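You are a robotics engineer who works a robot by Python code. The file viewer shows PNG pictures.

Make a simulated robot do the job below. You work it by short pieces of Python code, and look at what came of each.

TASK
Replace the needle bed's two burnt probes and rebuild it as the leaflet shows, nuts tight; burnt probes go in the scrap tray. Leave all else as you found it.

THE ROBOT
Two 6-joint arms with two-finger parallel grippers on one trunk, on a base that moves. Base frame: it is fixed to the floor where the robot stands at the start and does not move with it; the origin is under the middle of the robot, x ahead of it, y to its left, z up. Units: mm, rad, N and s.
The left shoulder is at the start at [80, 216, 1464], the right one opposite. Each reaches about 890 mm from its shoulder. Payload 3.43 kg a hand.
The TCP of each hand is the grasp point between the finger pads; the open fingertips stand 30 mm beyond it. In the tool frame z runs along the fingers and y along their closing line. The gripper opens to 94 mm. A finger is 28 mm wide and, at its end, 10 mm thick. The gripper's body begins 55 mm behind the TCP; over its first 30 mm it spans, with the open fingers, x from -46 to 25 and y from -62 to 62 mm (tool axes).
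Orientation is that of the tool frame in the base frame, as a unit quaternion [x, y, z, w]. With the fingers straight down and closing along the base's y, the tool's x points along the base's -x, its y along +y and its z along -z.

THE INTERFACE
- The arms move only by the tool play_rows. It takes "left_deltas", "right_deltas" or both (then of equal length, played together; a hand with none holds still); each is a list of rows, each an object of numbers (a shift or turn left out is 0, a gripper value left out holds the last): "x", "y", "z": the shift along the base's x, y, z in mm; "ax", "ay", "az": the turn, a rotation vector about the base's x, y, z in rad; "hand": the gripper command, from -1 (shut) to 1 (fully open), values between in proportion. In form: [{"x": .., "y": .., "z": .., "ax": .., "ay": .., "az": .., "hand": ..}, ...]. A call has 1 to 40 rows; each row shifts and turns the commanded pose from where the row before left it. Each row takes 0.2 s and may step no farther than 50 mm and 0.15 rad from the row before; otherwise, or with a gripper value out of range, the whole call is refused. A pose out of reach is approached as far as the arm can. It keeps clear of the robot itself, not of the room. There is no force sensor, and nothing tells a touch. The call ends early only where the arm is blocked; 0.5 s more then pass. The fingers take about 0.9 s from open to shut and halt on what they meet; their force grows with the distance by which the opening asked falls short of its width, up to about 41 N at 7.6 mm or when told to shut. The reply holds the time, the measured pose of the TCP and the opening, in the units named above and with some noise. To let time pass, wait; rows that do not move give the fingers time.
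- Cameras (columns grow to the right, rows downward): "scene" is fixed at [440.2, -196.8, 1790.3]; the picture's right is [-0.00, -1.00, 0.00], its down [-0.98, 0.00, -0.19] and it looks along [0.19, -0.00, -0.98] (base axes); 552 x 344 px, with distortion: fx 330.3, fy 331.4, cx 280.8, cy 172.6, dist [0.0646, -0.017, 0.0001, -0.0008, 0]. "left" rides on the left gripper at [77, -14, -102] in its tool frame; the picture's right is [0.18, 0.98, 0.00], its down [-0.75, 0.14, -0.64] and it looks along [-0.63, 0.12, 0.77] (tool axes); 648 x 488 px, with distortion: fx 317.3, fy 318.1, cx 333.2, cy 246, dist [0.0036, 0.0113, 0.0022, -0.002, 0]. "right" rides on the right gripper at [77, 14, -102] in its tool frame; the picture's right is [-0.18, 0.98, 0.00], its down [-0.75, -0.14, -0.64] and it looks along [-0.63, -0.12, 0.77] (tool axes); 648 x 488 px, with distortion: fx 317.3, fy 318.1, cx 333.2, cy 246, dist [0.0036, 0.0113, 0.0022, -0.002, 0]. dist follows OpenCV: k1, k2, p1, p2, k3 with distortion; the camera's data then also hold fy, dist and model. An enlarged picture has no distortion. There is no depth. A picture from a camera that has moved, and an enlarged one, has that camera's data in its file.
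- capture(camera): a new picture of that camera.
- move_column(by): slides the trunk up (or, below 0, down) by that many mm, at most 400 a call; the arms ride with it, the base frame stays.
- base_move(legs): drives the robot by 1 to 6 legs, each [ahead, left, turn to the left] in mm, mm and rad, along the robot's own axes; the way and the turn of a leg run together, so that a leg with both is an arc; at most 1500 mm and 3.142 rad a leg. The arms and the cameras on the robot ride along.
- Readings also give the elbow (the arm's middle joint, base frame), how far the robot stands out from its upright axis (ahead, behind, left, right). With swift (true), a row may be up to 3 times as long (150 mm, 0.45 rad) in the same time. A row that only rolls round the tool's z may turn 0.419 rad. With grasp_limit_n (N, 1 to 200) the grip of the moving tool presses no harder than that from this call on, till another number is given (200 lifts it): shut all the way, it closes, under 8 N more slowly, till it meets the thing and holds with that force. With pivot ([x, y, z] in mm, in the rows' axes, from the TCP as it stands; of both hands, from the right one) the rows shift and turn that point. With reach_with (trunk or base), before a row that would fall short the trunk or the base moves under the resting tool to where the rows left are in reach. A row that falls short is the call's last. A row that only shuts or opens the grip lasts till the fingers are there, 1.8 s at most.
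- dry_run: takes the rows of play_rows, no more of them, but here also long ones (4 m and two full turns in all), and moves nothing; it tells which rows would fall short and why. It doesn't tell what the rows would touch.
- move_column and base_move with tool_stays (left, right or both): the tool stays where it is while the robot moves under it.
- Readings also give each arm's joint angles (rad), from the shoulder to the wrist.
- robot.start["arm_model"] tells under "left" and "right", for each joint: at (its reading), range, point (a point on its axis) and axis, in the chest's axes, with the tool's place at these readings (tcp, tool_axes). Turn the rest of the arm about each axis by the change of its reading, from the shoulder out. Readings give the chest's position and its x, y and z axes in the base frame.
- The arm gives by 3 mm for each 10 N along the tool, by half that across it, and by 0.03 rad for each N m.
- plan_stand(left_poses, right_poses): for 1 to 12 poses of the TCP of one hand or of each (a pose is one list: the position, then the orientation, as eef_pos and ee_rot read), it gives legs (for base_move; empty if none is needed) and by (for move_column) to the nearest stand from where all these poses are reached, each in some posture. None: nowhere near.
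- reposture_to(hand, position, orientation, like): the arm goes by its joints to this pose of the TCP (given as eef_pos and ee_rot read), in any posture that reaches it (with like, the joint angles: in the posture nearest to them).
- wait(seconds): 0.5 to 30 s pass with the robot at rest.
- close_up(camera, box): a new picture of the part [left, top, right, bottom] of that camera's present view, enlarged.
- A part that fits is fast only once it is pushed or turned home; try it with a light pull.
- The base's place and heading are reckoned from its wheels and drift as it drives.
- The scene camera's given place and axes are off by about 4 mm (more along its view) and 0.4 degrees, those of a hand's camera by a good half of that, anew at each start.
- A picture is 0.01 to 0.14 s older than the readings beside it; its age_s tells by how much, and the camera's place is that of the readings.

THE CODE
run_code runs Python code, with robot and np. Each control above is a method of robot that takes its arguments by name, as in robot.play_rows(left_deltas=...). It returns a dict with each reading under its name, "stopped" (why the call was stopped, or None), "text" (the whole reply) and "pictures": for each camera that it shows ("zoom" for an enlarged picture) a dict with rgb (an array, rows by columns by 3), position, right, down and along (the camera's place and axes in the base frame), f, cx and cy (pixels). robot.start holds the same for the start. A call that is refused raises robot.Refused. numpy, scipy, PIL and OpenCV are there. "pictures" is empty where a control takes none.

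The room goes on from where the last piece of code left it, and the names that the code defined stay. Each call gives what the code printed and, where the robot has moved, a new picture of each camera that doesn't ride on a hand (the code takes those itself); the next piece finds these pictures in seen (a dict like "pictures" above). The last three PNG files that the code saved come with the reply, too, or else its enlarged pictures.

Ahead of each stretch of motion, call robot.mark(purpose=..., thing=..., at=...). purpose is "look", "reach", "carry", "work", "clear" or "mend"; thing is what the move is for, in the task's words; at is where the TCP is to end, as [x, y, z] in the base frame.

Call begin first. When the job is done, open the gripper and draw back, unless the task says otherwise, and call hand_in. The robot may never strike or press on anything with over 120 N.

Request:
begin()

```text
The code runs in /workdir/runs/start0.
t: 0.0
left_eef_pos: [620.4, 155.8, 1081.0]
left_ee_rot: [0.001, 1.0, 0.001, 0.0]
left_finger_gap: 93.9
left_joint angles: [-0.11, 0.609, 0.0, 1.391, 0.0, -2.0, 0.11]
left_elbow: [318.1, 190.1, 1186.0]
right_eef_pos: [361.8, -283.8, 982.1]
right_ee_rot: [-0.001, 1.0, -0.001, 0.0]
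right_finger_gap: 94.3
right_joint angles: [0.234, -0.148, 0.0, 2.11, -0.002, -1.962, -0.236]
right_elbow: [65.6, -210.9, 1104.0]
trunk travel left (down, up): [-795.0, 45.0]
robot x, y, heading: [-1.9, -1.6, 0.0]
stands out: [665.0, 332.0, 304.0, 345.0]
chest position: [0.1, 1.2, 1463.1]
chest axes: [[1.0, 0.0, -0.0002], [0.0, 1.0, 0.0], [0.0002, 0.0, 1.0]]
at 0 s; pictures: scene
```

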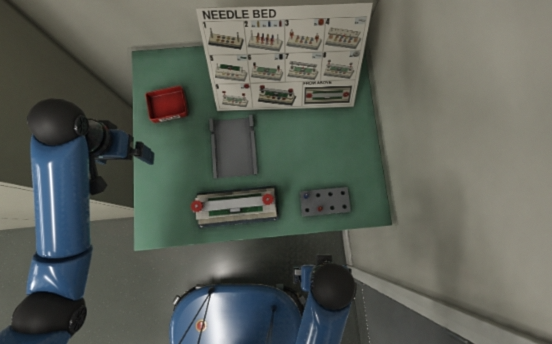

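```python
from PIL import Image
import cv2, json
print(robot.start.keys())
print(robot.start['arm_model'])
def sv(p,name,scale=1):
    im=Image.fromarray(p['rgb'])
    if scale!=1: im=im.resize((int(im.width*scale),int(im.height*scale)),Image.LANCZOS)
    im.save(name)
r=robot.close_up(camera='scene',box=[190,0,380,115]); sv(r['pictures']['zoom'],'leaf.png')
print({k:(v if k!='rgb' else v.shape) for k,v in r['pictures']['zoom'].items()})
r=robot.close_up(camera='scene',box=[185,170,295,240]); sv(r['pictures']['zoom'],'bed.png')
r=robot.close_up(camera='scene',box=[280,170,380,235]); sv(r['pictures']['zoom'],'rack.png')
```

```text
dict_keys(['stopped', 'text', 't', 'left_eef_pos', 'left_ee_rot', 'left_finger_gap', 'left_joint angles', 'left_elbow', 'right_eef_pos', 'right_ee_rot', 'right_finger_gap', 'right_joint angles', 'right_elbow', 'trunk travel left (down, up)', 'robot x, y, heading', 'stands out', 'chest position', 'chest axes', 'pictures', 'arm_model'])
{'left': {'at': [-0.11065, 0.60929, 0.0, 1.3905, 0.0, -1.9998, 0.11065], 'range': [[-1.8675, 1.8675], [-1.15192, 2.16421], [0.0, 0.0], [0.03491, 2.56563], [-2.86234, 2.86234], [-2.00713, 2.00713], [-3.00197, 3.00197]], 'point': [[79.7, 215.7, 102.1], [79.7, 215.7, 0.2], [141.5, 208.8, -88.9], [316.0, 189.4, -275.8], [423.2, 177.5, -267.1], [618.3, 155.8, -177.3], [618.3, 155.8, -247.3]], 'axis': [[-0.0002, 0.0, 1.0], [-0.1104, -0.9939, 0.0], [0.0, 0.0, 0.0], [-0.1104, -0.9939, 0.0], [-0.9037, 0.1004, -0.4161], [-0.1104, -0.9939, 0.0], [-0.0002, 0.0, 1.0]], 'slides': [False, False, False, False, False, False, False], 'tcp': [618.4, 155.8, -382.3], 'tool_axes': [[-1.0, 0.0, -0.0002], [0.0, 1.0, 0.0], [0.0002, 0.0, -1.0]]}, 'right': {'at': [0.2344, -0.14765, 0.0, 2.1101, -0.00087, -1.9621, -0.23475], 'range': [[-1.8675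, 1.8675], [-1.15192, 2.16421], [0.0, 0.0], [0.03491, 2.56563], [-2.86234, 2.86234], [-2.00713, 2.00713], [-3.00197, 3.00197]], 'point': [[79.7, -215.6, 102.1], [79.7, -215.6, 0.2], [64.1, -211.9, -107.3], [63.5, -211.7, -363.7], [168.6, -236.8, -359.1], [362.7, -283.1, -276.6], [362.8, -283.2, -346.6]], 'axis': [[0.0002, 0.0, -1.0], [-0.2322, -0.9727, 0.0], [0.0, 0.0, 0.0], [-0.2322, -0.9727, 0.0], [0.8989, -0.2146, 0.382], [-0.2325, -0.9726, 0.0008], [0.0004, -0.001, -1.0]], 'slides': [False, False, False, False, False, False, False], 'tcp': [362.8, -283.3, -481.6], 'tool_axes': [[-1.0, -0.0001, -0.0004], [-0.0001, 1.0, -0.001], [0.0004, -0.001, -1.0]]}}
{'position': array([ 440.2, -196.8, 1790.3]), 'right': array([-0.0011, -1.    ,  0.    ]), 'down': array([-0.9809,  0.0011, -0.1946]), 'along': array([ 1.946e-01, -2.000e-04, -9.809e-01]), 'f': 966.5, 'cx': 263.5, 'cy': 497.7, 'age_s': 0.031, 'rgb': (347, 552, 3)}
at 0 s; pictures: leaf.png, bed.png, rack.png
```

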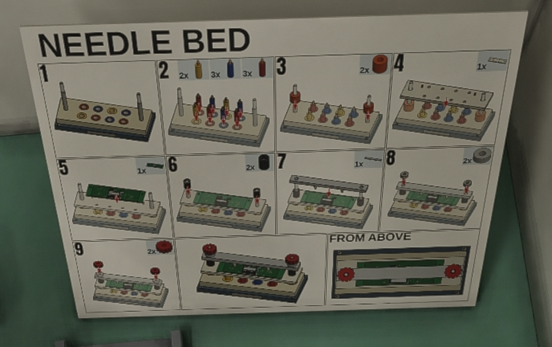

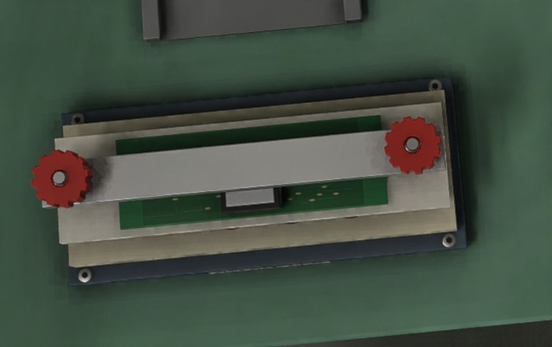

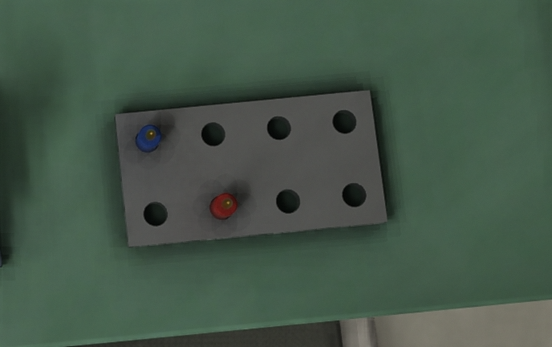

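```python
def zoom(cam,box,name=None,scale=1):
    r=robot.close_up(camera=cam,box=box); p=r['pictures']['zoom']
    if name: sv(p,name,scale)
    return p
zoom('scene',[198,18,288,58],'l1.png',2)
zoom('scene',[280,14,370,54],'l2.png',2)
zoom('scene',[206,50,290,86],'l3.png',2)
```

```text
at 0 s; pictures: l1.png, l2.png, l3.png
```

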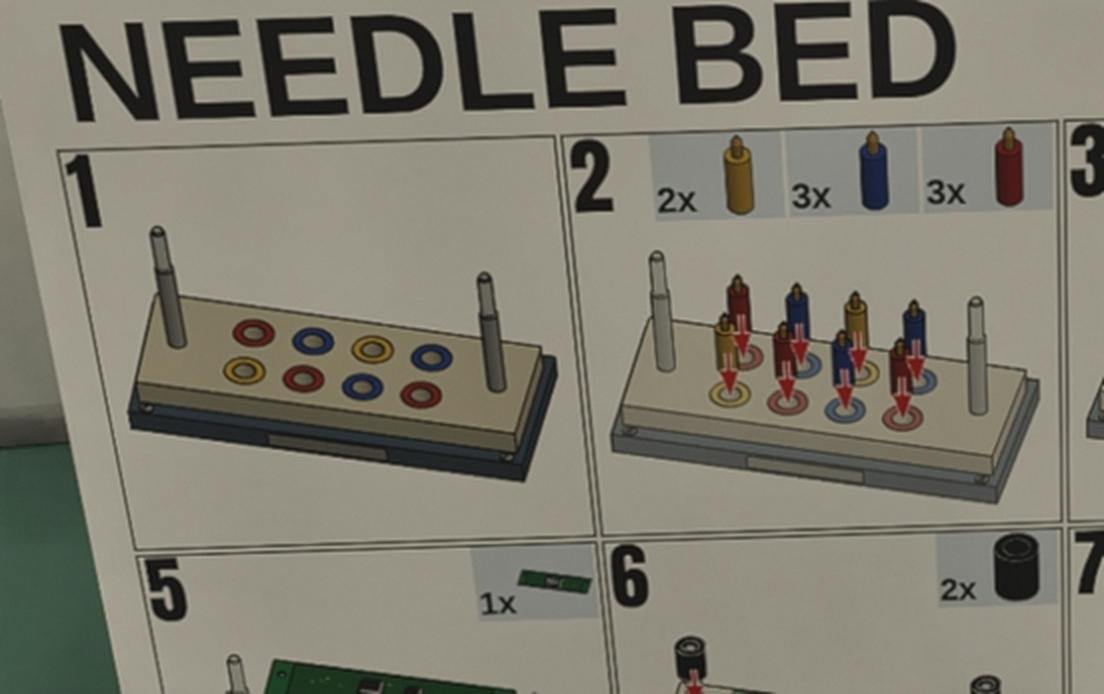

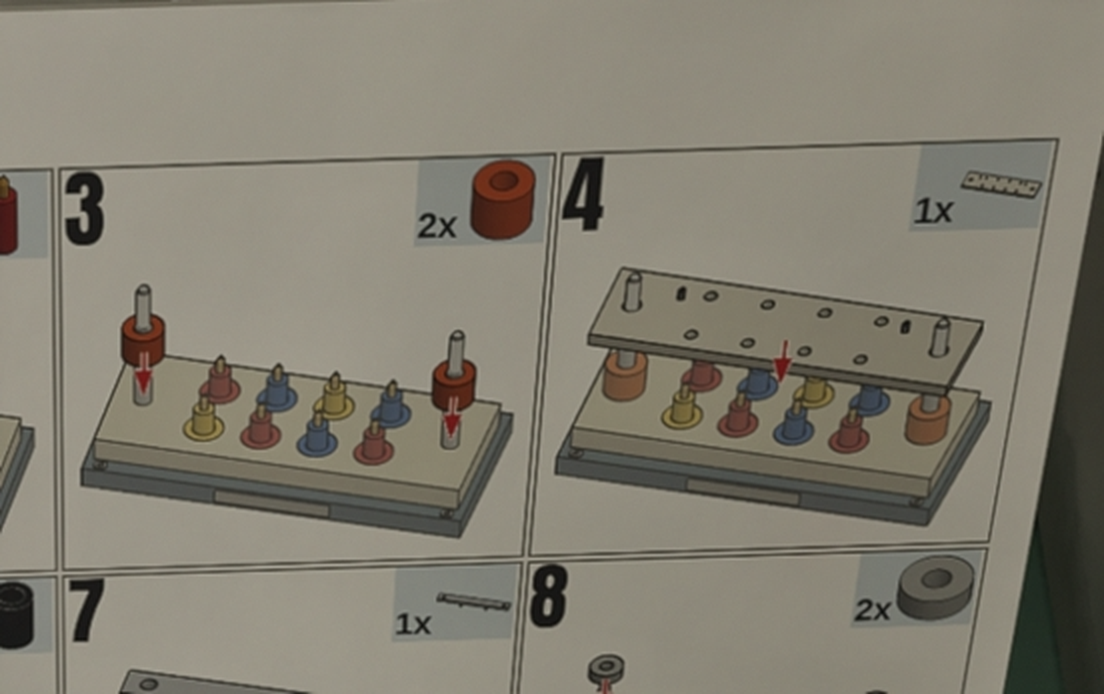

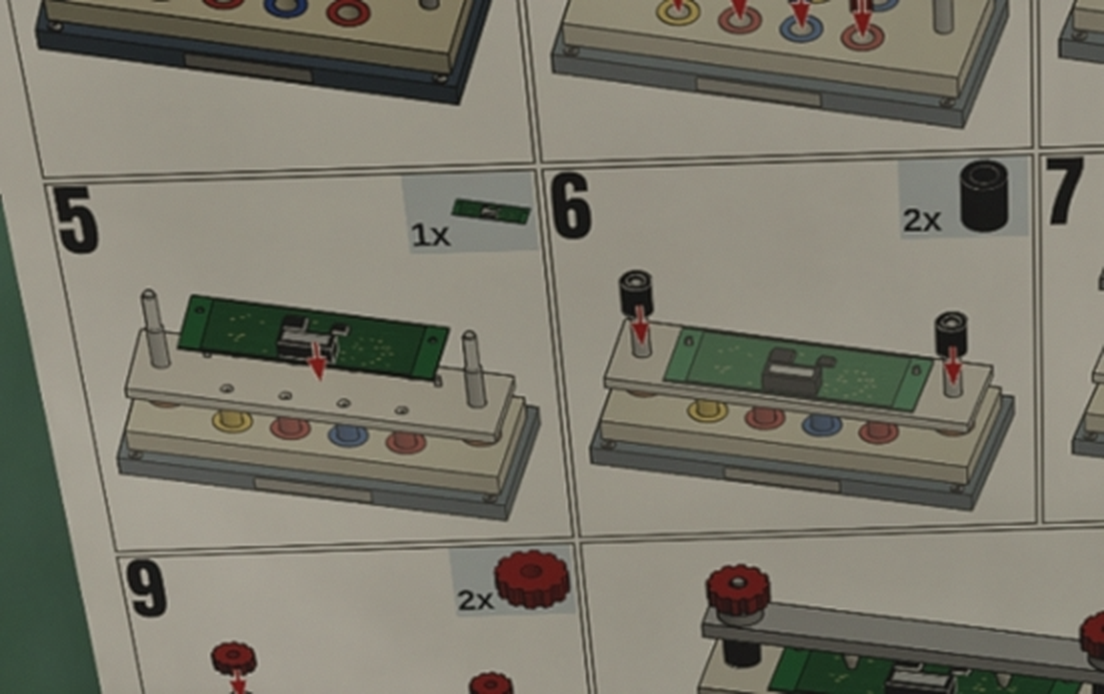

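```python
zoom('scene',[280,48,366,84],'l4.png',2)
zoom('scene',[212,78,302,112],'l5.png',2)
zoom('scene',[290,76,362,110],'l6.png',2)
```

```text
at 0 s; pictures: l4.png, l5.png, l6.png
```

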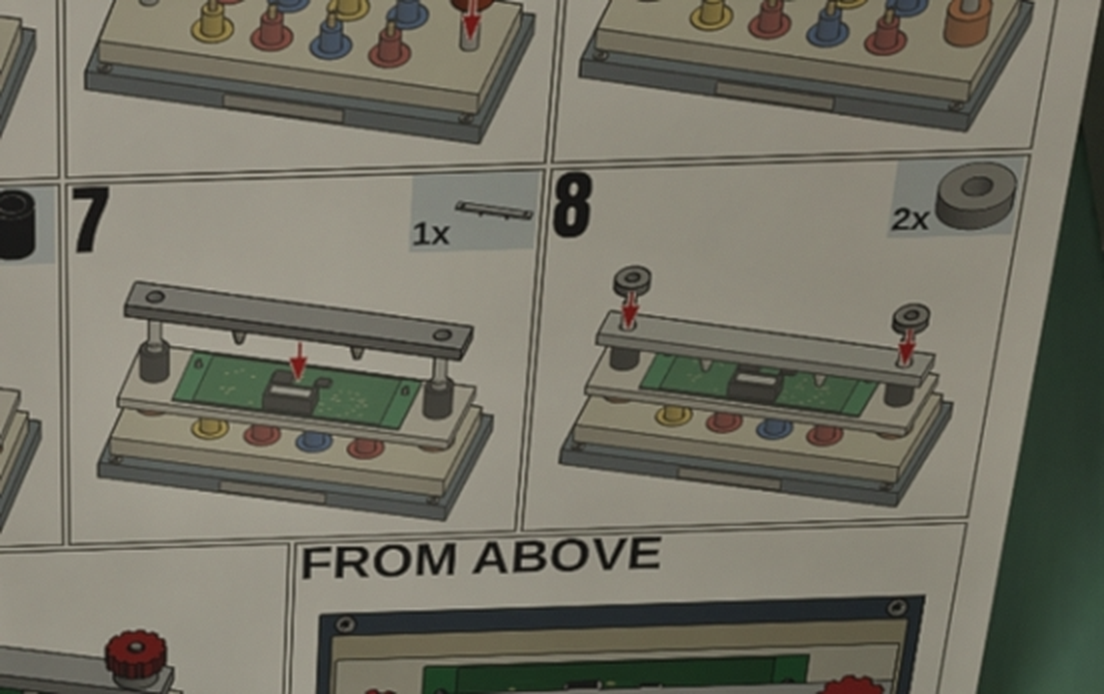

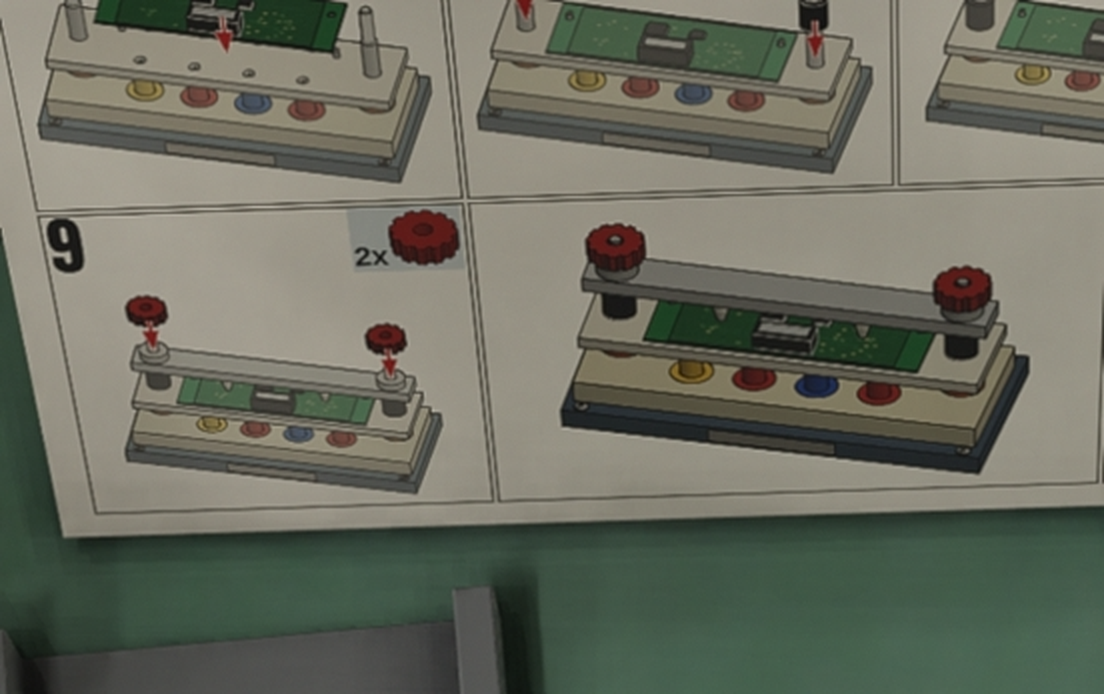

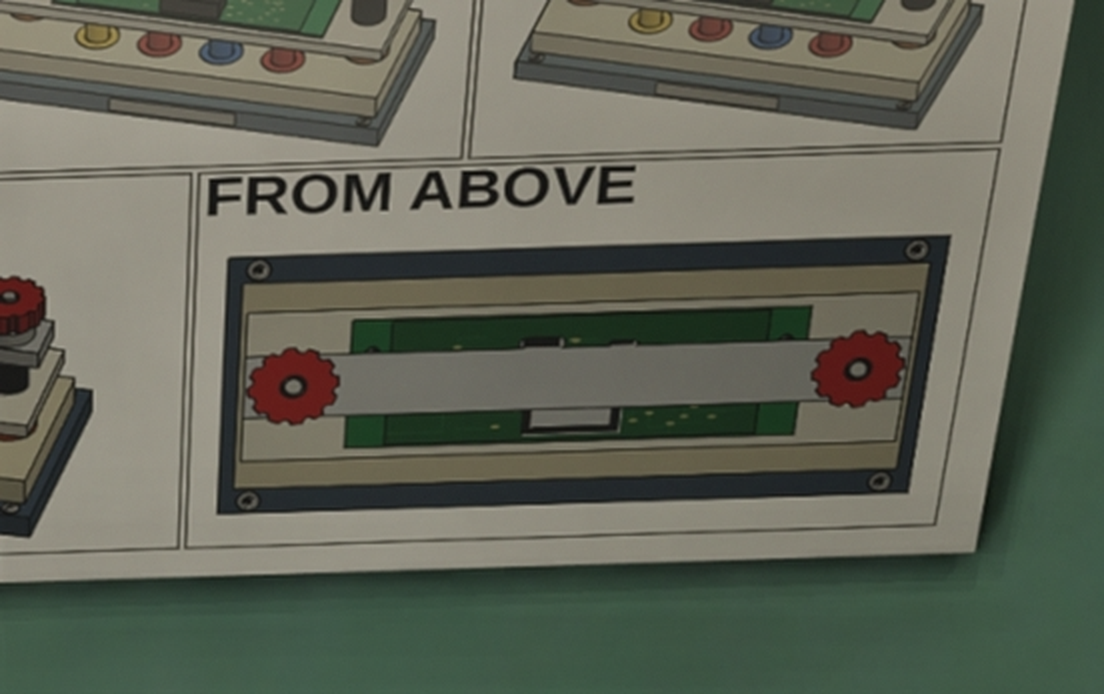

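```python
def cap(cam,name=None,scale=1):
    r=robot.capture(camera=cam); p=r['pictures'][cam]
    if name: sv(p,name,scale)
    return p
pl0=cap('left','a.png',1.5); pr0=cap('right','b.png',1.5)
zoom('scene',[130,75,290,185],'c.png',2)
print({k:(v if k!='rgb' else v.shape) for k,v in pl0.items()})
print({k:(v if k!='rgb' else v.shape) for k,v in pr0.items()})
```

```text
{'position': array([ 543.1,  141.3, 1182.5]), 'right': array([-1.828e-01,  9.831e-01,  3.000e-04]), 'down': array([0.7535, 0.1399, 0.6423]), 'along': array([ 0.6315,  0.1176, -0.7664]), 'f': 317.3, 'cx': 333.2, 'cy': 246.0, 'fy': 318.1, 'dist': array([ 0.0036,  0.0113,  0.0022, -0.002 ,  0.    ]), 'model': 'radial', 'age_s': 0.035, 'rgb': (488, 648, 3)}
{'position': array([ 287.5, -268.1, 1083.1]), 'right': array([ 1.836e-01,  9.830e-01, -1.000e-04]), 'down': array([ 0.7539, -0.1408,  0.6417]), 'along': array([ 0.6307, -0.1179, -0.767 ]), 'f': 317.3, 'cx': 333.2, 'cy': 246.0, 'fy': 318.1, 'dist': array([ 0.0036,  0.0113,  0.0022, -0.002 ,  0.    ]), 'model': 'radial', 'age_s': 0.042, 'rgb': (488, 648, 3)}
at 0 s; pictures: a.png, b.png, c.png
```

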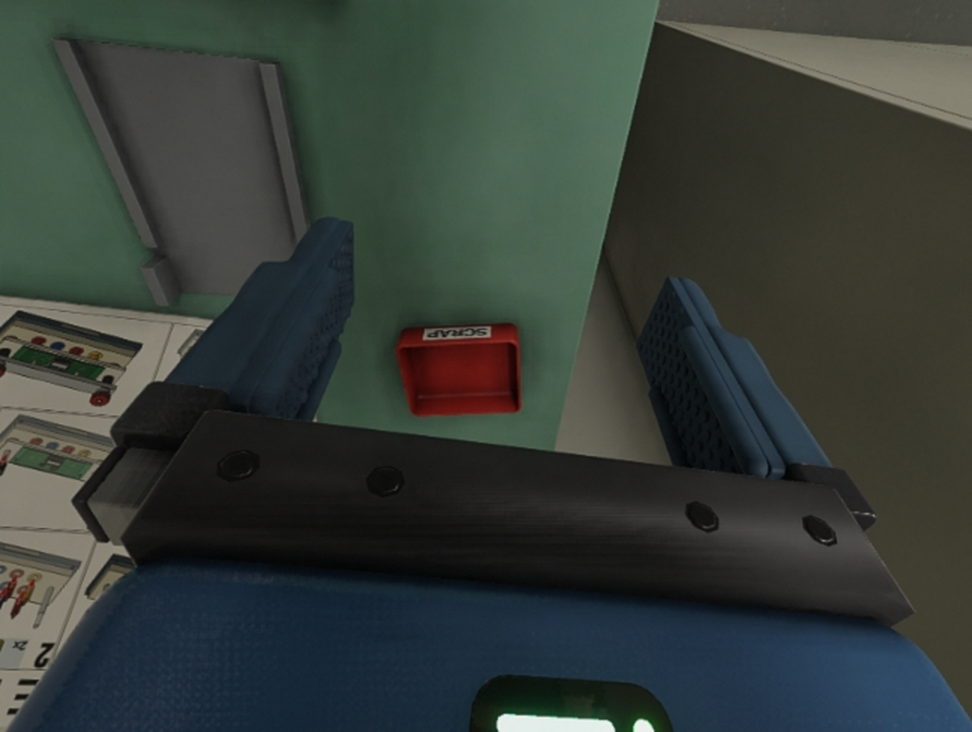

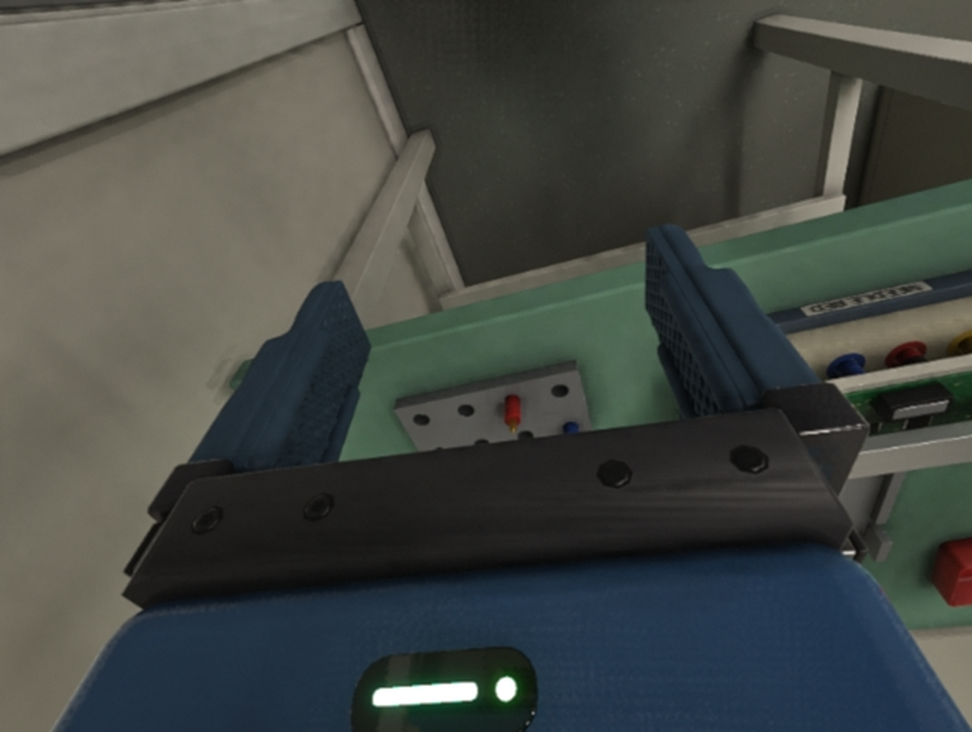

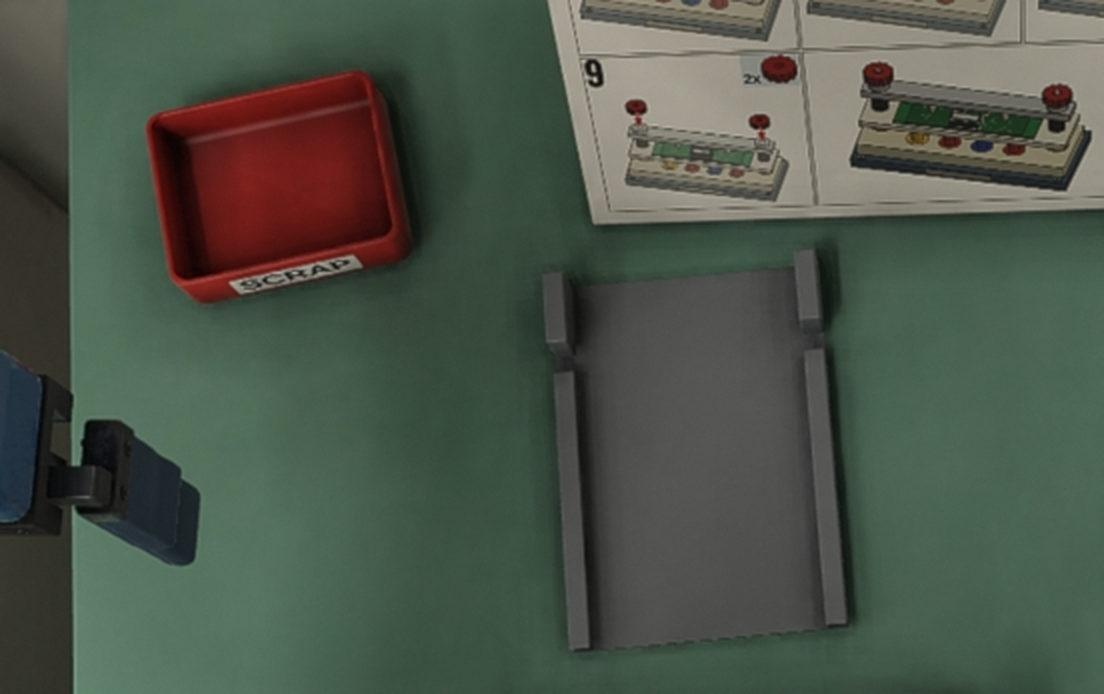

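```python
from scipy.spatial.transform import Rotation as Rot
def ray(p,u,v):
    f=p['f']; fy=p.get('fy',f)
    if 'dist' in p and p['dist'] is not None:
        K=np.array([[f,0,p['cx']],[0,fy,p['cy']],[0,0,1.]])
        x,y=cv2.undistortPoints(np.array([[[u,v]]],float),K,np.array(p['dist'],float))[0,0]
    else:
        x=(u-p['cx'])/f; y=(v-p['cy'])/fy
    d=np.array(p['right'])*x+np.array(p['down'])*y+np.array(p['along'])
    return np.array(p['position'],float), d/np.linalg.norm(d)
def onz(p,u,v,z):
    o,d=ray(p,u,v); return o+d*(z-o[2])/d[2]
def tri(*obs):
    A=np.zeros((3,3));b=np.zeros(3); rs=[ray(*o) for o in obs]
    for o,d in rs:
        M=np.eye(3)-np.outer(d,d);A+=M;b+=M@o
    X=np.linalg.solve(A,b)
    return X,[float(np.linalg.norm(np.cross(X-o,d))) for o,d in rs]
def proj(p,X):
    X=np.atleast_2d(np.array(X,float))-np.array(p['position'])
    c=np.stack([X@np.array(p['right']),X@np.array(p['down']),X@np.array(p['along'])],1)
    f=p['f']; fy=p.get('fy',f)
    if 'dist' in p and p['dist'] is not None:
        K=np.array([[f,0,p['cx']],[0,fy,p['cy']],[0,0,1.]])
        uv=cv2.projectPoints(c,np.zeros(3),np.zeros(3),K,np.array(p['dist'],float))[0][:,0]
    else:
        uv=np.stack([f*c[:,0]/c[:,2]+p['cx'],fy*c[:,1]/c[:,2]+p['cy']],1)
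    return uv
np.set_printoptions(precision=2,suppress=True,linewidth=150)
zr1=zoom('right',[250,220,410,320],'a.png',1.5)
zr2=zoom('right',[500,160,648,320],'b.png',1.5)
zl1=zoom('left',[20,10,240,220],'c.png',1.5)
print(zr1['rgb'].shape,zr2['rgb'].shape,zl1['rgb'].shape)
```

```text
(488, 648, 3) (488, 648, 3) (488, 648, 3)
at 0 s; pictures: a.png, b.png, c.png
```

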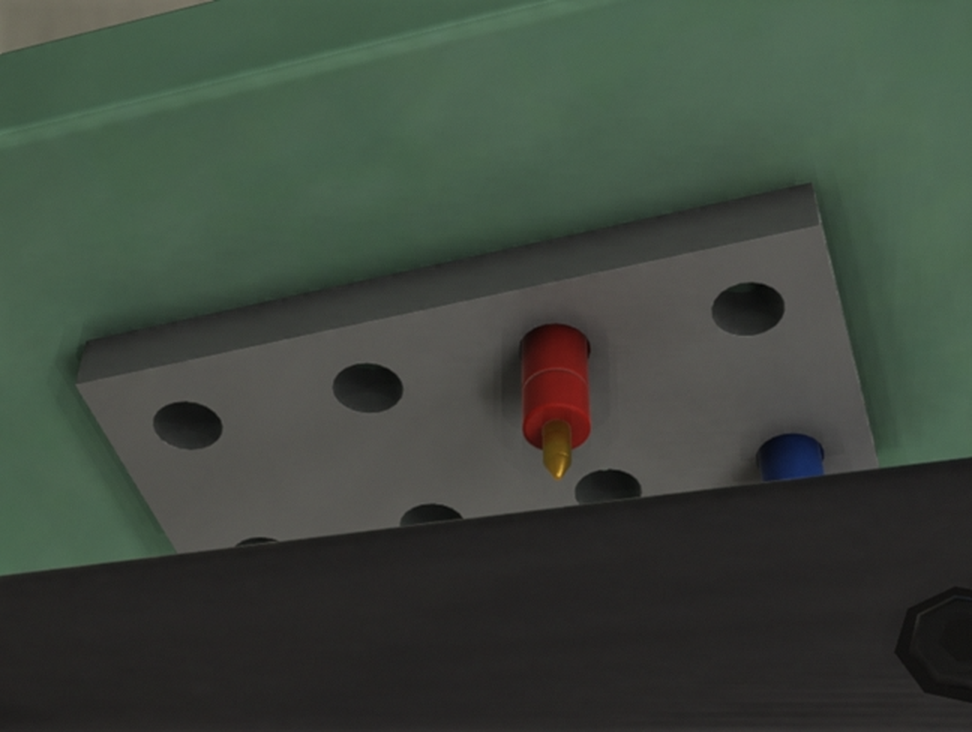

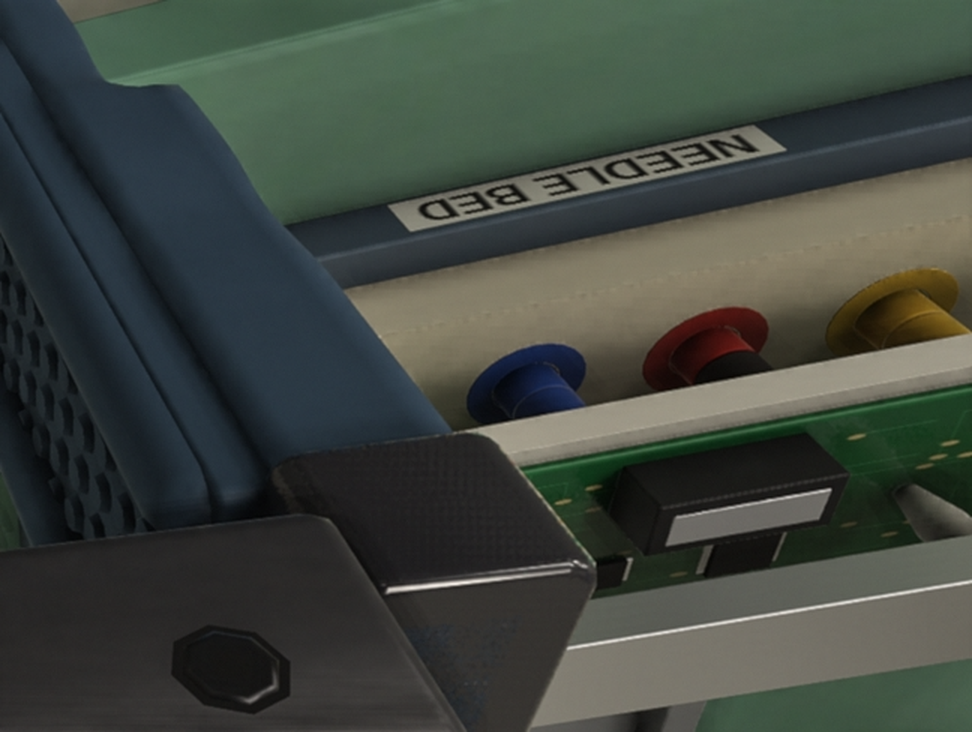

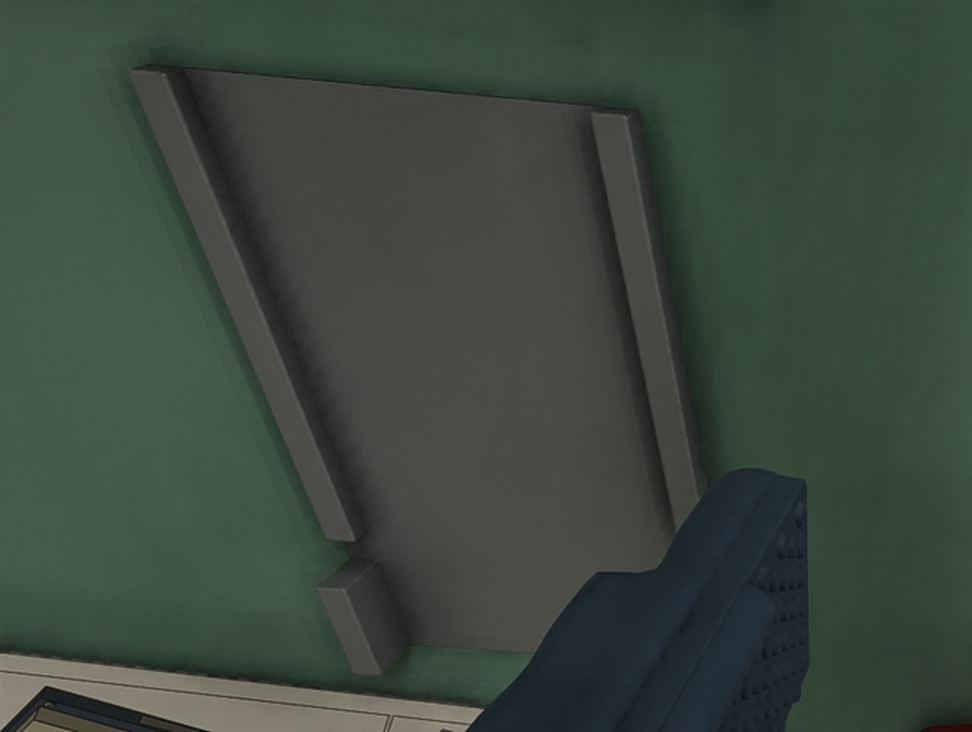

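```python
zs_rack=zoom('scene',[280,170,380,235],'a.png',2)
zs_bed=zoom('scene',[185,170,295,240],'b.png',2)
zs_rest=zoom('scene',[130,75,290,185],'c.png',2)
def S(p,u,v,s): return (p,(u+0.5)/s-0.5,(v+0.5)/s-0.5)
# rack holes
for a,b in [((155,213),(748,308)),((287,201),(367,387)),((353,194),(187,425)),((128,246),(822,225)),((387,222),(76,384)),((228,202),(558,478))]:
    print(tri(S(zs_rack,*a,1),S(zr1,*b,1.5)))
print('rest')
for a,b in [((847,625),(131,70)),((826,627),(163,71)),((590,648),(592,113)),((569,650),(628,115)),((823,349),(331,540)),((804,350),(354,540)),((821,318),(319,588)),((801,320),(343,588)),((814,250),(353,672)),((794,251),(380,674))]:
    print(tri(S(zs_rest,*a,2),S(zl1,*b,1.5)))
```

```text
(array([ 520.26, -270.64,  833.81]), [2.471199100669107, 2.471199100669256])
(array([ 527.36, -341.57,  832.91]), [3.002315128495369, 3.00231512849542])
(array([ 531.56, -377.35,  831.94]), [3.244751058319747, 3.244751058319829])
(array([ 502.43, -256.11,  835.19]), [2.1408858209202313, 2.1408858209201913])
(array([ 516.77, -394.51,  832.44]), [3.79457479868789, 3.79457479868793])
(array([ 523.68, -306.04,  864.71]), [2.7945076012600136, 2.7945076012600487])
rest
(array([ 630.06, -126.47,  815.53]), [1.2520169339877993, 1.2520169339876834])
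(array([ 628.54, -116.71,  817.26]), [1.0163378769833804, 1.0163378769832891])
(array([618.91,  -4.71, 812.2 ]), [0.43202285274684726, 0.43202285274692126])
(array([617.78,   5.21, 812.09]), [0.23148120257115257, 0.23148120257121654])
(array([ 767.79, -112.32,  814.92]), [2.2541846963444843, 2.2541846963445686])
(array([ 766.26, -103.43,  816.12]), [1.6166501387374526, 1.616650138737547])
(array([ 779.07, -112.12,  828.78]), [2.5964841067783433, 2.5964841067783397])
(array([ 777.14, -102.82,  830.14]), [2.1280096503546257, 2.128009650354266])
(array([ 812.58, -108.34,  830.76]), [2.388659700441074, 2.3886597004409738])
(array([811.91, -98.75, 830.73]), [2.2089282865476187, 2.208928286547894])
at 0 s; pictures: a.png, b.png, c.png
```

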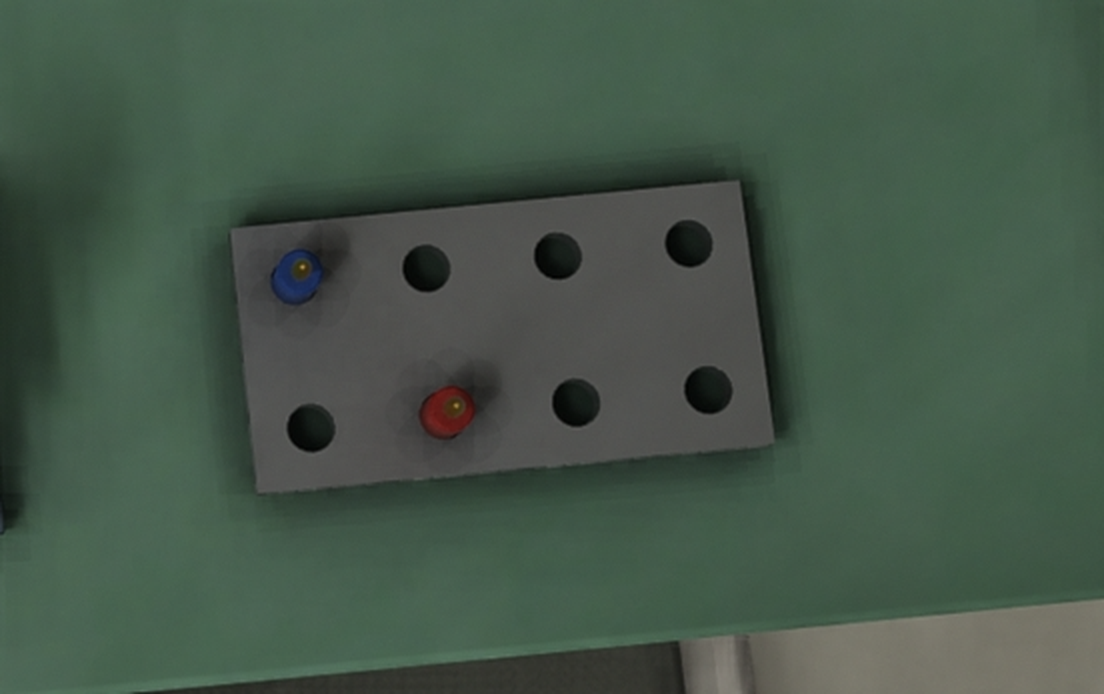

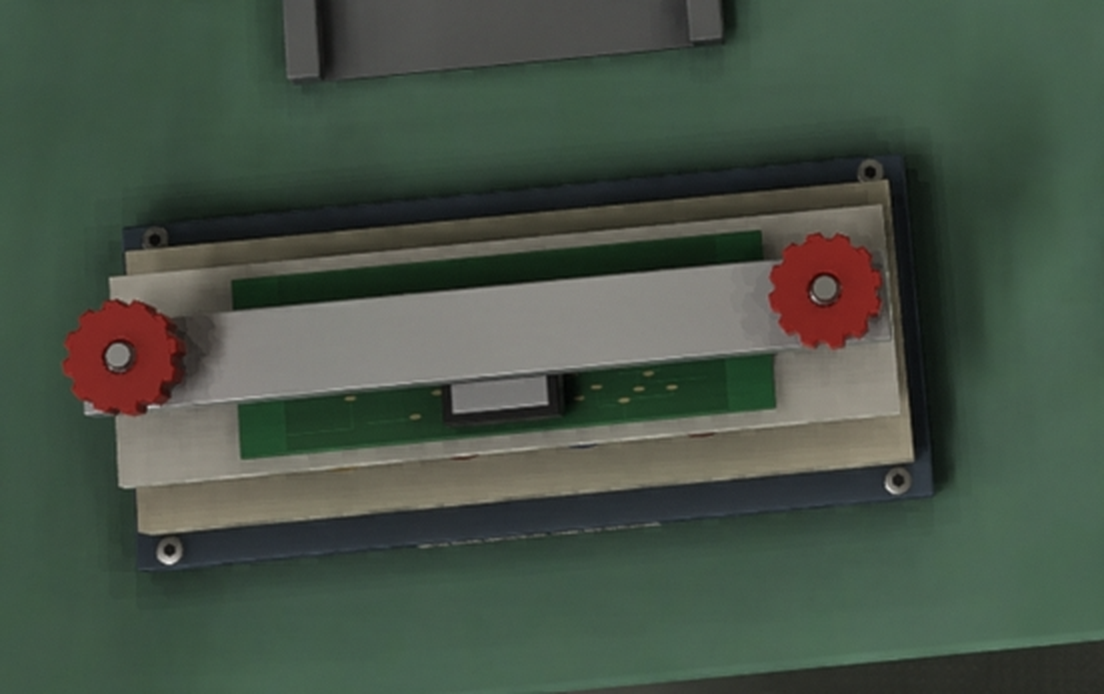

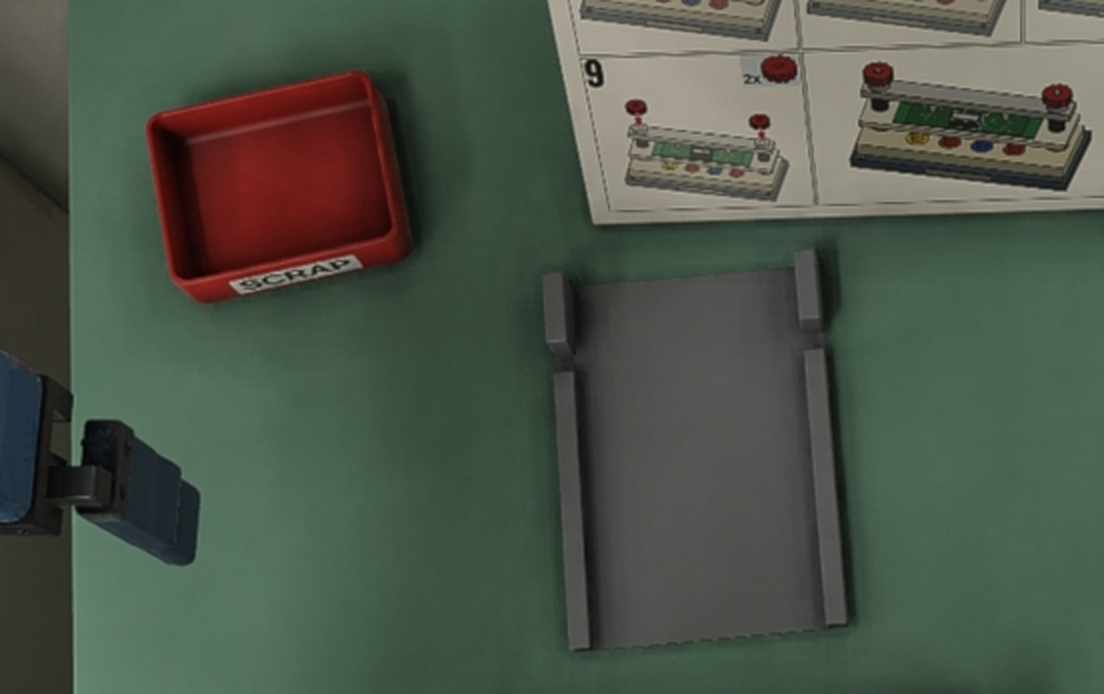

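```python
for i in range(8):
    r=robot.capture(camera='right')
    if i==0: print(r['text']); print(r.keys())
    print(r.get('t'),r.get('right_eef_pos'),r.get('right_ee_rot'),r.get('left_eef_pos'),r['pictures']['right']['position'],r['pictures']['right']['along'],r.get('right_joint angles'),r.get('robot x, y, heading'))
```

```text
taken
dict_keys(['stopped', 'text', 'taken', 'pictures'])
None None None None [ 287.5 -268.1 1083.1] [ 0.63 -0.12 -0.77] None None
None None None None [ 287.5 -268.1 1083.1] [ 0.63 -0.12 -0.77] None None
None None None None [ 287.5 -268.1 1083.1] [ 0.63 -0.12 -0.77] None None
None None None None [ 287.5 -268.1 1083.1] [ 0.63 -0.12 -0.77] None None
None None None None [ 287.5 -268.1 1083.1] [ 0.63 -0.12 -0.77] None None
None None None None [ 287.5 -268.1 1083.1] [ 0.63 -0.12 -0.77] None None
None None None None [ 287.5 -268.1 1083.1] [ 0.63 -0.12 -0.77] None None
None None None None [ 287.5 -268.1 1083.1] [ 0.63 -0.12 -0.77] None None
at 0 s; pictures: none, as the robot has not moved
```

```python
np.set_printoptions(precision=3,suppress=True,linewidth=170)
for i in range(6):
    r=robot.wait(seconds=0.5)
    p=cap('right')
    print(r.get('t'),r.get('right_eef_pos'),r.get('right_ee_rot'),r.get('left_eef_pos'),p['position'],p['along'],r.get('right_joint angles'),r.get('robot x, y, heading'),r['chest position'],r['right_finger_gap'])
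print(r['text'])
```

```text
0.5 [361.7, -283.8, 982.1] [-0.001, 1.0, -0.001, 0.0] [620.3, 155.8, 1080.9] [ 287.5 -268.1 1083.1] [ 0.631 -0.118 -0.767] [0.234, -0.148, 0.0, 2.11, -0.002, -1.962, -0.236] [-1.9, -1.6, 0.0] [0.1, 1.2, 1463.1] 94.3
1.0 [361.7, -283.8, 982.1] [-0.001, 1.0, -0.001, 0.0] [620.3, 155.8, 1080.9] [ 287.5 -268.1 1083.1] [ 0.631 -0.118 -0.767] [0.234, -0.148, 0.0, 2.11, -0.002, -1.962, -0.236] [-1.9, -1.6, 0.0] [0.1, 1.2, 1463.1] 94.3
1.5 [361.7, -283.8, 982.1] [-0.001, 1.0, -0.001, 0.0] [620.3, 155.8, 1080.9] [ 287.5 -268.1 1083.1] [ 0.631 -0.118 -0.767] [0.234, -0.148, 0.0, 2.11, -0.002, -1.962, -0.236] [-1.9, -1.6, 0.0] [0.1, 1.2, 1463.1] 94.3
2.0 [361.7, -283.8, 982.1] [-0.001, 1.0, -0.001, 0.0] [620.3, 155.8, 1081.0] [ 287.5 -268.1 1083.1] [ 0.631 -0.118 -0.767] [0.234, -0.148, 0.0, 2.11, -0.002, -1.962, -0.236] [-1.9, -1.6, 0.0] [0.1, 1.2, 1463.1] 94.3
2.5 [361.7, -283.8, 982.1] [-0.001, 1.0, -0.001, 0.0] [620.4, 155.8, 1080.9] [ 287.5 -268.1 1083.1] [ 0.631 -0.118 -0.767] [0.234, -0.148, 0.0, 2.11, -0.002, -1.962, -0.236] [-1.9, -1.6, 0.0] [0.1, 1.2, 1463.1] 94.3
3.1 [361.7, -283.8, 982.1] [-0.001, 1.0, -0.001, 0.0] [620.4, 155.8, 1080.9] [ 287.5 -268.1 1083.1] [ 0.631 -0.118 -0.767] [0.234, -0.148, 0.0, 2.11, -0.002, -1.962, -0.236] [-1.9, -1.6, 0.0] [0.1, 1.2, 1463.1] 94.3
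t: 3.1
left_eef_pos: [620.4, 155.8, 1080.9]
left_ee_rot: [0.001, 1.0, 0.001, 0.0]
left_finger_gap: 93.9
left_joint angles: [-0.11, 0.609, 0.0, 1.391, 0.0, -2.0, 0.11]
left_elbow: [318.1, 190.1, 1186.0]
right_eef_pos: [361.7, -283.8, 982.1]
right_ee_rot: [-0.001, 1.0, -0.001, 0.0]
right_finger_gap: 94.3
right_joint angles: [0.234, -0.148, 0.0, 2.11, -0.002, -1.962, -0.236]
right_elbow: [65.6, -210.9, 1104.0]
trunk travel left (down, up): [-795.0, 45.0]
robot x, y, heading: [-1.9, -1.6, 0.0]
stands out: [665.0, 332.0, 304.0, 345.0]
chest position: [0.1, 1.2, 1463.1]
chest axes: [[1.0, 0.0, -0.0002], [0.0, 1.0, 0.0], [0.0002, 0.0, 1.0]]
at 3 s; pictures: scene
```

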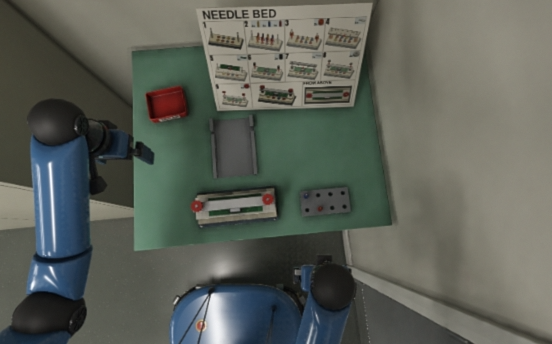

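```python
sc=seen['scene']
for n,uv,z in [('tbl FL',(135,250),810),('tbl FR',(393,224),810),('tbl BL',(133,50),810),('scrap',(167,104),830),('leaf BL',(217,111),810),('leaf BR',(354,106),810),('base',(238,285),300)]:
    print(n,onz(sc,*uv,z))
for n,uv,z in [('postL',(118,354),920),('postR',(824,287),920),('plate',(109,277),870),('plate',(119,487),870),('plate',(899,413),870),('plate',(882,205),870),('pcb',(232,281),872),('pcb',(241,459),872),('pcb',(776,407),872),('pcb',(761,231),872)]:
    print(n,onz(*S(zs_bed,*uv,2),z))
print('tray',tri(S(zs_rest,150,122,2),S(pl0,520,410,1.5)),tri(S(zs_rest,366,73,2),S(pl0,411,414,1.5)))
# planar reach
def planar(h,dz):
    # h horizontal dist shoulder->wrist, dz wrist rel shoulder ; returns dist, q2+q4 approx, elbow dz
    a,b=364.3,319.7; d=np.hypot(h,dz)
    if d>a+b: return d,None,None
    line=np.arctan2(dz,h); aw=np.arccos((b*b+d*d-a*a)/(2*b*d)); el=line+aw
    return round(d),round(2.0+(el-np.arctan2(98.5,304.2)),2),round(dz-b*np.sin(el))
pts={'R':[('postR',565,-160,900),('postRhi',565,-160,1000),('mid',555,-60,1000),('rack',520,-305,870),('rackhi',520,-305,960),('restF',665,-58,840),('restB',795,-45,855),('restBhi',795,-45,930),('tblR',660,-230,835)],
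     'L':[('postL',545,40,900),('postLhi',545,40,1000),('probe',570,-110,870),('scrap',840,150,890),('tblL',600,130,835),('restB',795,-45,855)]}
for dx,dy,sz in [(140,0,1420),(150,-30,1400),(170,-30,1420),(120,-30,1370)]:
    print(dx,dy,sz)
    for hnd,ys in (('R',-216),('L',216)):
        print('  ',hnd,[(n,)+planar(np.hypot(x-80-dx,y-ys-dy),z+205-sz) for n,x,y,z in pts[hnd]])
```

```text
tbl FL [411.024 218.581 810.   ]
tbl FR [ 482.21  -523.736  810.   ]
tbl BL [1033.526  274.821  810.   ]
scrap [844.278 150.646 830.   ]
leaf BL [830.576   2.164 810.   ]
leaf BR [ 846.553 -426.747  810.   ]
base [247.67  -13.677 300.   ]
postL [524.75   24.626 920.   ]
postR [ 542.318 -161.847  920.   ]
plate [551.224  40.92  870.   ]
plate [492.733  35.284 870.   ]
plate [ 512.939 -180.962  870.   ]
plate [ 571.374 -176.037  870.   ]
pcb [549.819   5.899 872.   ]
pcb [500.28   1.34 872.  ]
pcb [ 514.48  -146.799  872.   ]
pcb [ 563.759 -142.116  872.   ]
tray (array([879.018, 221.048, 831.249]), [4.862176171421777, 4.862176171421639]) (array([902.409, 113.299, 834.952]), [2.8802174846019395, 2.880217484601637])
140 0 1420
   R [('postR', 471, np.float64(1.84), -363), ('postRhi', 410, np.float64(2.15), -359), ('mid', 428, np.float64(2.14), -355), ('rack', 466, np.float64(1.75), -364), ('rackhi', 404, np.float64(2.04), -364), ('restF', 603, np.float64(1.54), -329), ('restB', np.float64(699.6184674520821), None, None), ('restBhi', 664, np.float64(1.5), -226), ('tblR', 582, np.float64(1.57), -343)]
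   L [('postL', 486, np.float64(1.83), -360), ('postLhi', 428, np.float64(2.14), -355), ('probe', 590, np.float64(1.63), -328), ('scrap', np.float64(703.1223222171232), None, None), ('tblL', 544, np.float64(1.62), -357), ('restB', np.float64(726.8741294061854), None, None)]
150 -30 1400
   R [('postR', 455, np.float64(1.9), -363), ('postRhi', 397, np.float64(2.22), -357), ('mid', 422, np.float64(2.2), -352), ('rack', 440, np.float64(1.81), -364), ('rackhi', 378, np.float64(2.1), -364), ('restF', 592, np.float64(1.61), -330), ('restB', np.float64(689.3663757393452), None, None), ('restBhi', 656, np.float64(1.58), -231), ('tblR', 561, np.float64(1.65), -347)]
   L [('postL', 456, np.float64(1.9), -363), ('postLhi', 398, np.float64(2.22), -357), ('probe', 556, np.float64(1.73), -340), ('scrap', 683, np.float64(1.28), -179), ('tblL', 519, np.float64(1.69), -360), ('restB', np.float64(698.7030842926057), None, None)]
170 -30 1420
   R [('postR', 454, np.float64(1.84), -364), ('postRhi', 391, np.float64(2.16), -362), ('mid', 417, np.float64(2.15), -357), ('rack', 442, np.float64(1.74), -362), ('rackhi', 376, np.float64(2.03), -363), ('restF', 590, np.float64(1.57), -337), ('restB', 683, np.float64(1.18), -204), ('restBhi', 647, np.float64(1.58), -252), ('tblR', 559, np.float64(1.6), -353)]
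   L [('postL', 456, np.float64(1.84), -364), ('postLhi', 393, np.float64(2.16), -362), ('probe', 556, np.float64(1.69), -345), ('scrap', 675, np.float64(1.36), -223), ('tblL', 520, np.float64(1.63), -363), ('restB', np.float64(692.8102193241667), None, None)]
120 -30 1370
   R [('postR', 459, np.float64(1.98), -358), ('postRhi', 410, np.float64(2.29), -347), ('mid', 433, np.float64(2.26), -339), ('rack', 439, np.float64(1.9), -364), ('rackhi', 385, np.float64(2.2), -361), ('restF', 598, np.float64(1.66), -316), ('restB', np.float64(700.3756135103506), None, None), ('restBhi', 671, np.float64(1.54), -189), ('tblR', 566, np.float64(1.71), -336)]
   L [('postL', 459, np.float64(1.98), -358), ('postLhi', 409, np.float64(2.29), -347), ('probe', 558, np.float64(1.79), -329), ('scrap', np.float64(697.5105733965615), None, None), ('tblL', 522, np.float64(1.76), -354), ('restB', np.float64(709.5674738881427), None, None)]
at 3 s; pictures: none, as the robot has not moved
```

```python
robot.mark(purpose='reach',thing='needle bed',at=[582,-284,982])
st=robot.base_move(legs=[[220,0,0]])
print(st['text'])
pr1=cap('right','a.png',1.5); pl1=cap('left','b.png',1.5)
print(pr1['position'],pl1['position'])
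```

```text
t: 9.3
left_eef_pos: [808.0, 156.6, 1080.1]
left_ee_rot: [0.001, 1.0, 0.001, 0.0]
left_finger_gap: 93.9
left_joint angles: [-0.11, 0.609, 0.0, 1.391, 0.0, -2.0, 0.11]
left_elbow: [504.9, 186.5, 1186.6]
right_eef_pos: [552.9, -282.9, 981.6]
right_ee_rot: [-0.001, 1.0, -0.001, 0.0]
right_finger_gap: 94.3
right_joint angles: [0.234, -0.147, 0.0, 2.11, -0.002, -1.962, -0.236]
right_elbow: [254.5, -214.4, 1101.6]
trunk travel left (down, up): [-795.0, 45.0]
robot x, y, heading: [186.6, -0.8, 0.002]
stands out: [665.0, 346.0, 304.0, 345.0]
chest position: [190.6, 1.0, 1463.7]
chest axes: [[1.0, 0.0006, -0.0002], [-0.0006, 1.0, 0.0], [0.0002, 0.0, 1.0]]
stopped in leg 1: the robot was blocked (the scanner: something stands in the base's way); the commanded pose is now the measured one
[ 477.  -267.8 1082.2] [ 732.3  140.5 1183. ]
at 9 s; pictures: scene, a.png, b.png
```

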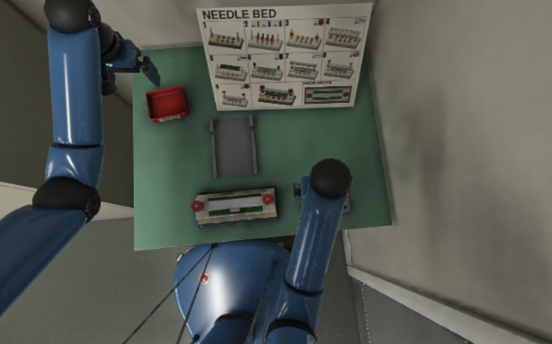

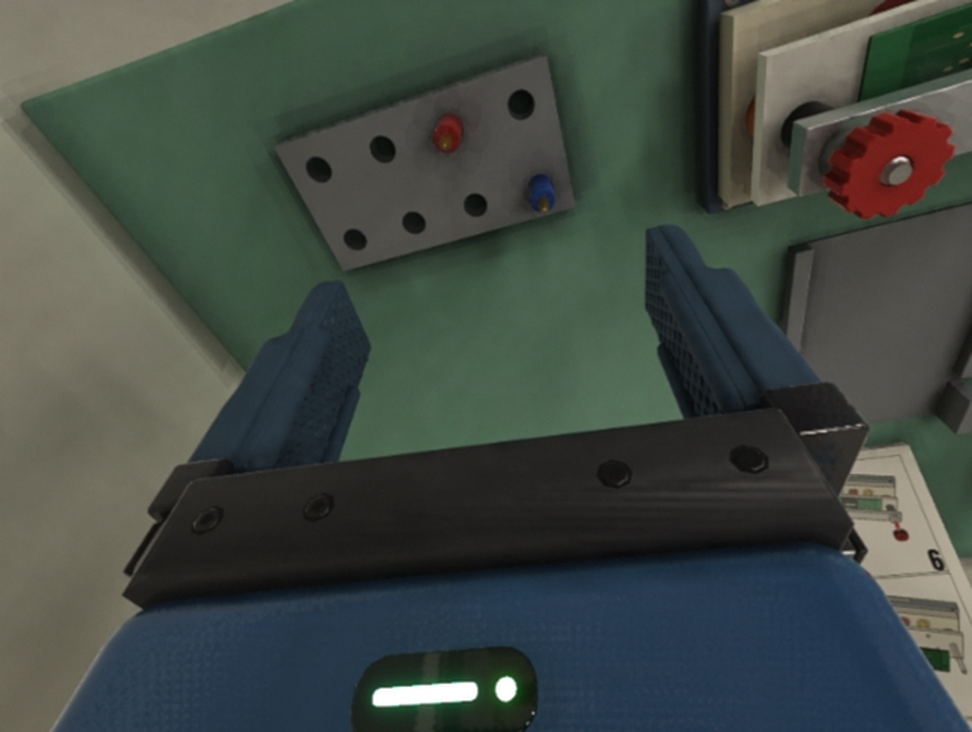

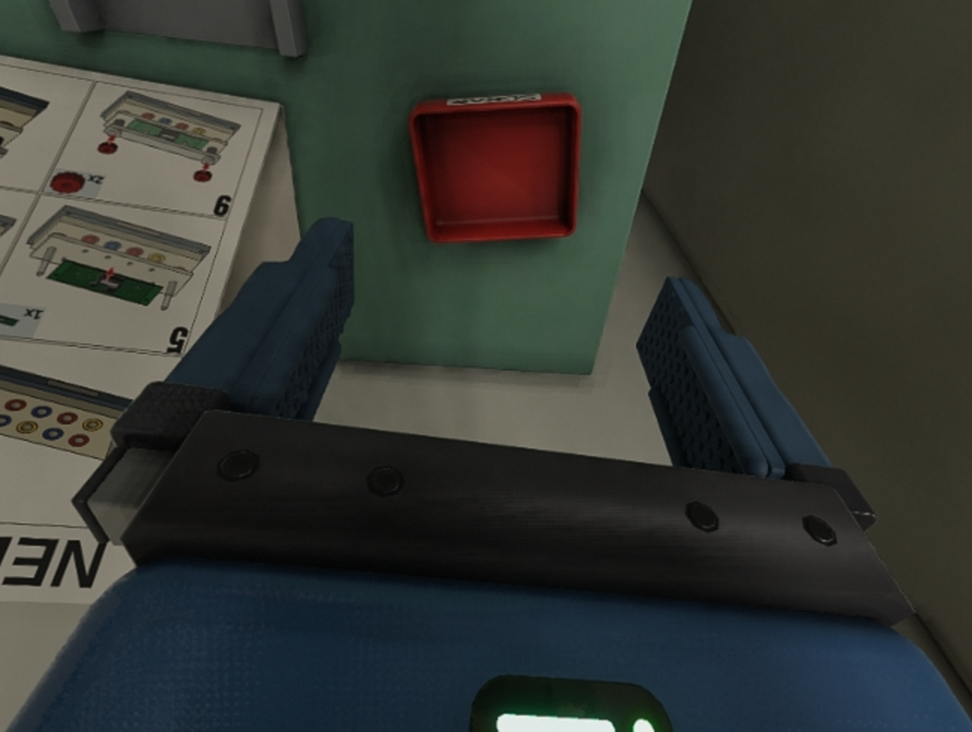

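```python
zr3=zoom('right',[170,25,400,195],'a.png',1.5)
zr4=zoom('right',[450,0,648,160],'b.png',1.5)
zl2=zoom('left',[0,0,400,300],'c.png',1.5)
```

```text
at 9 s; pictures: a.png, b.png, c.png
```

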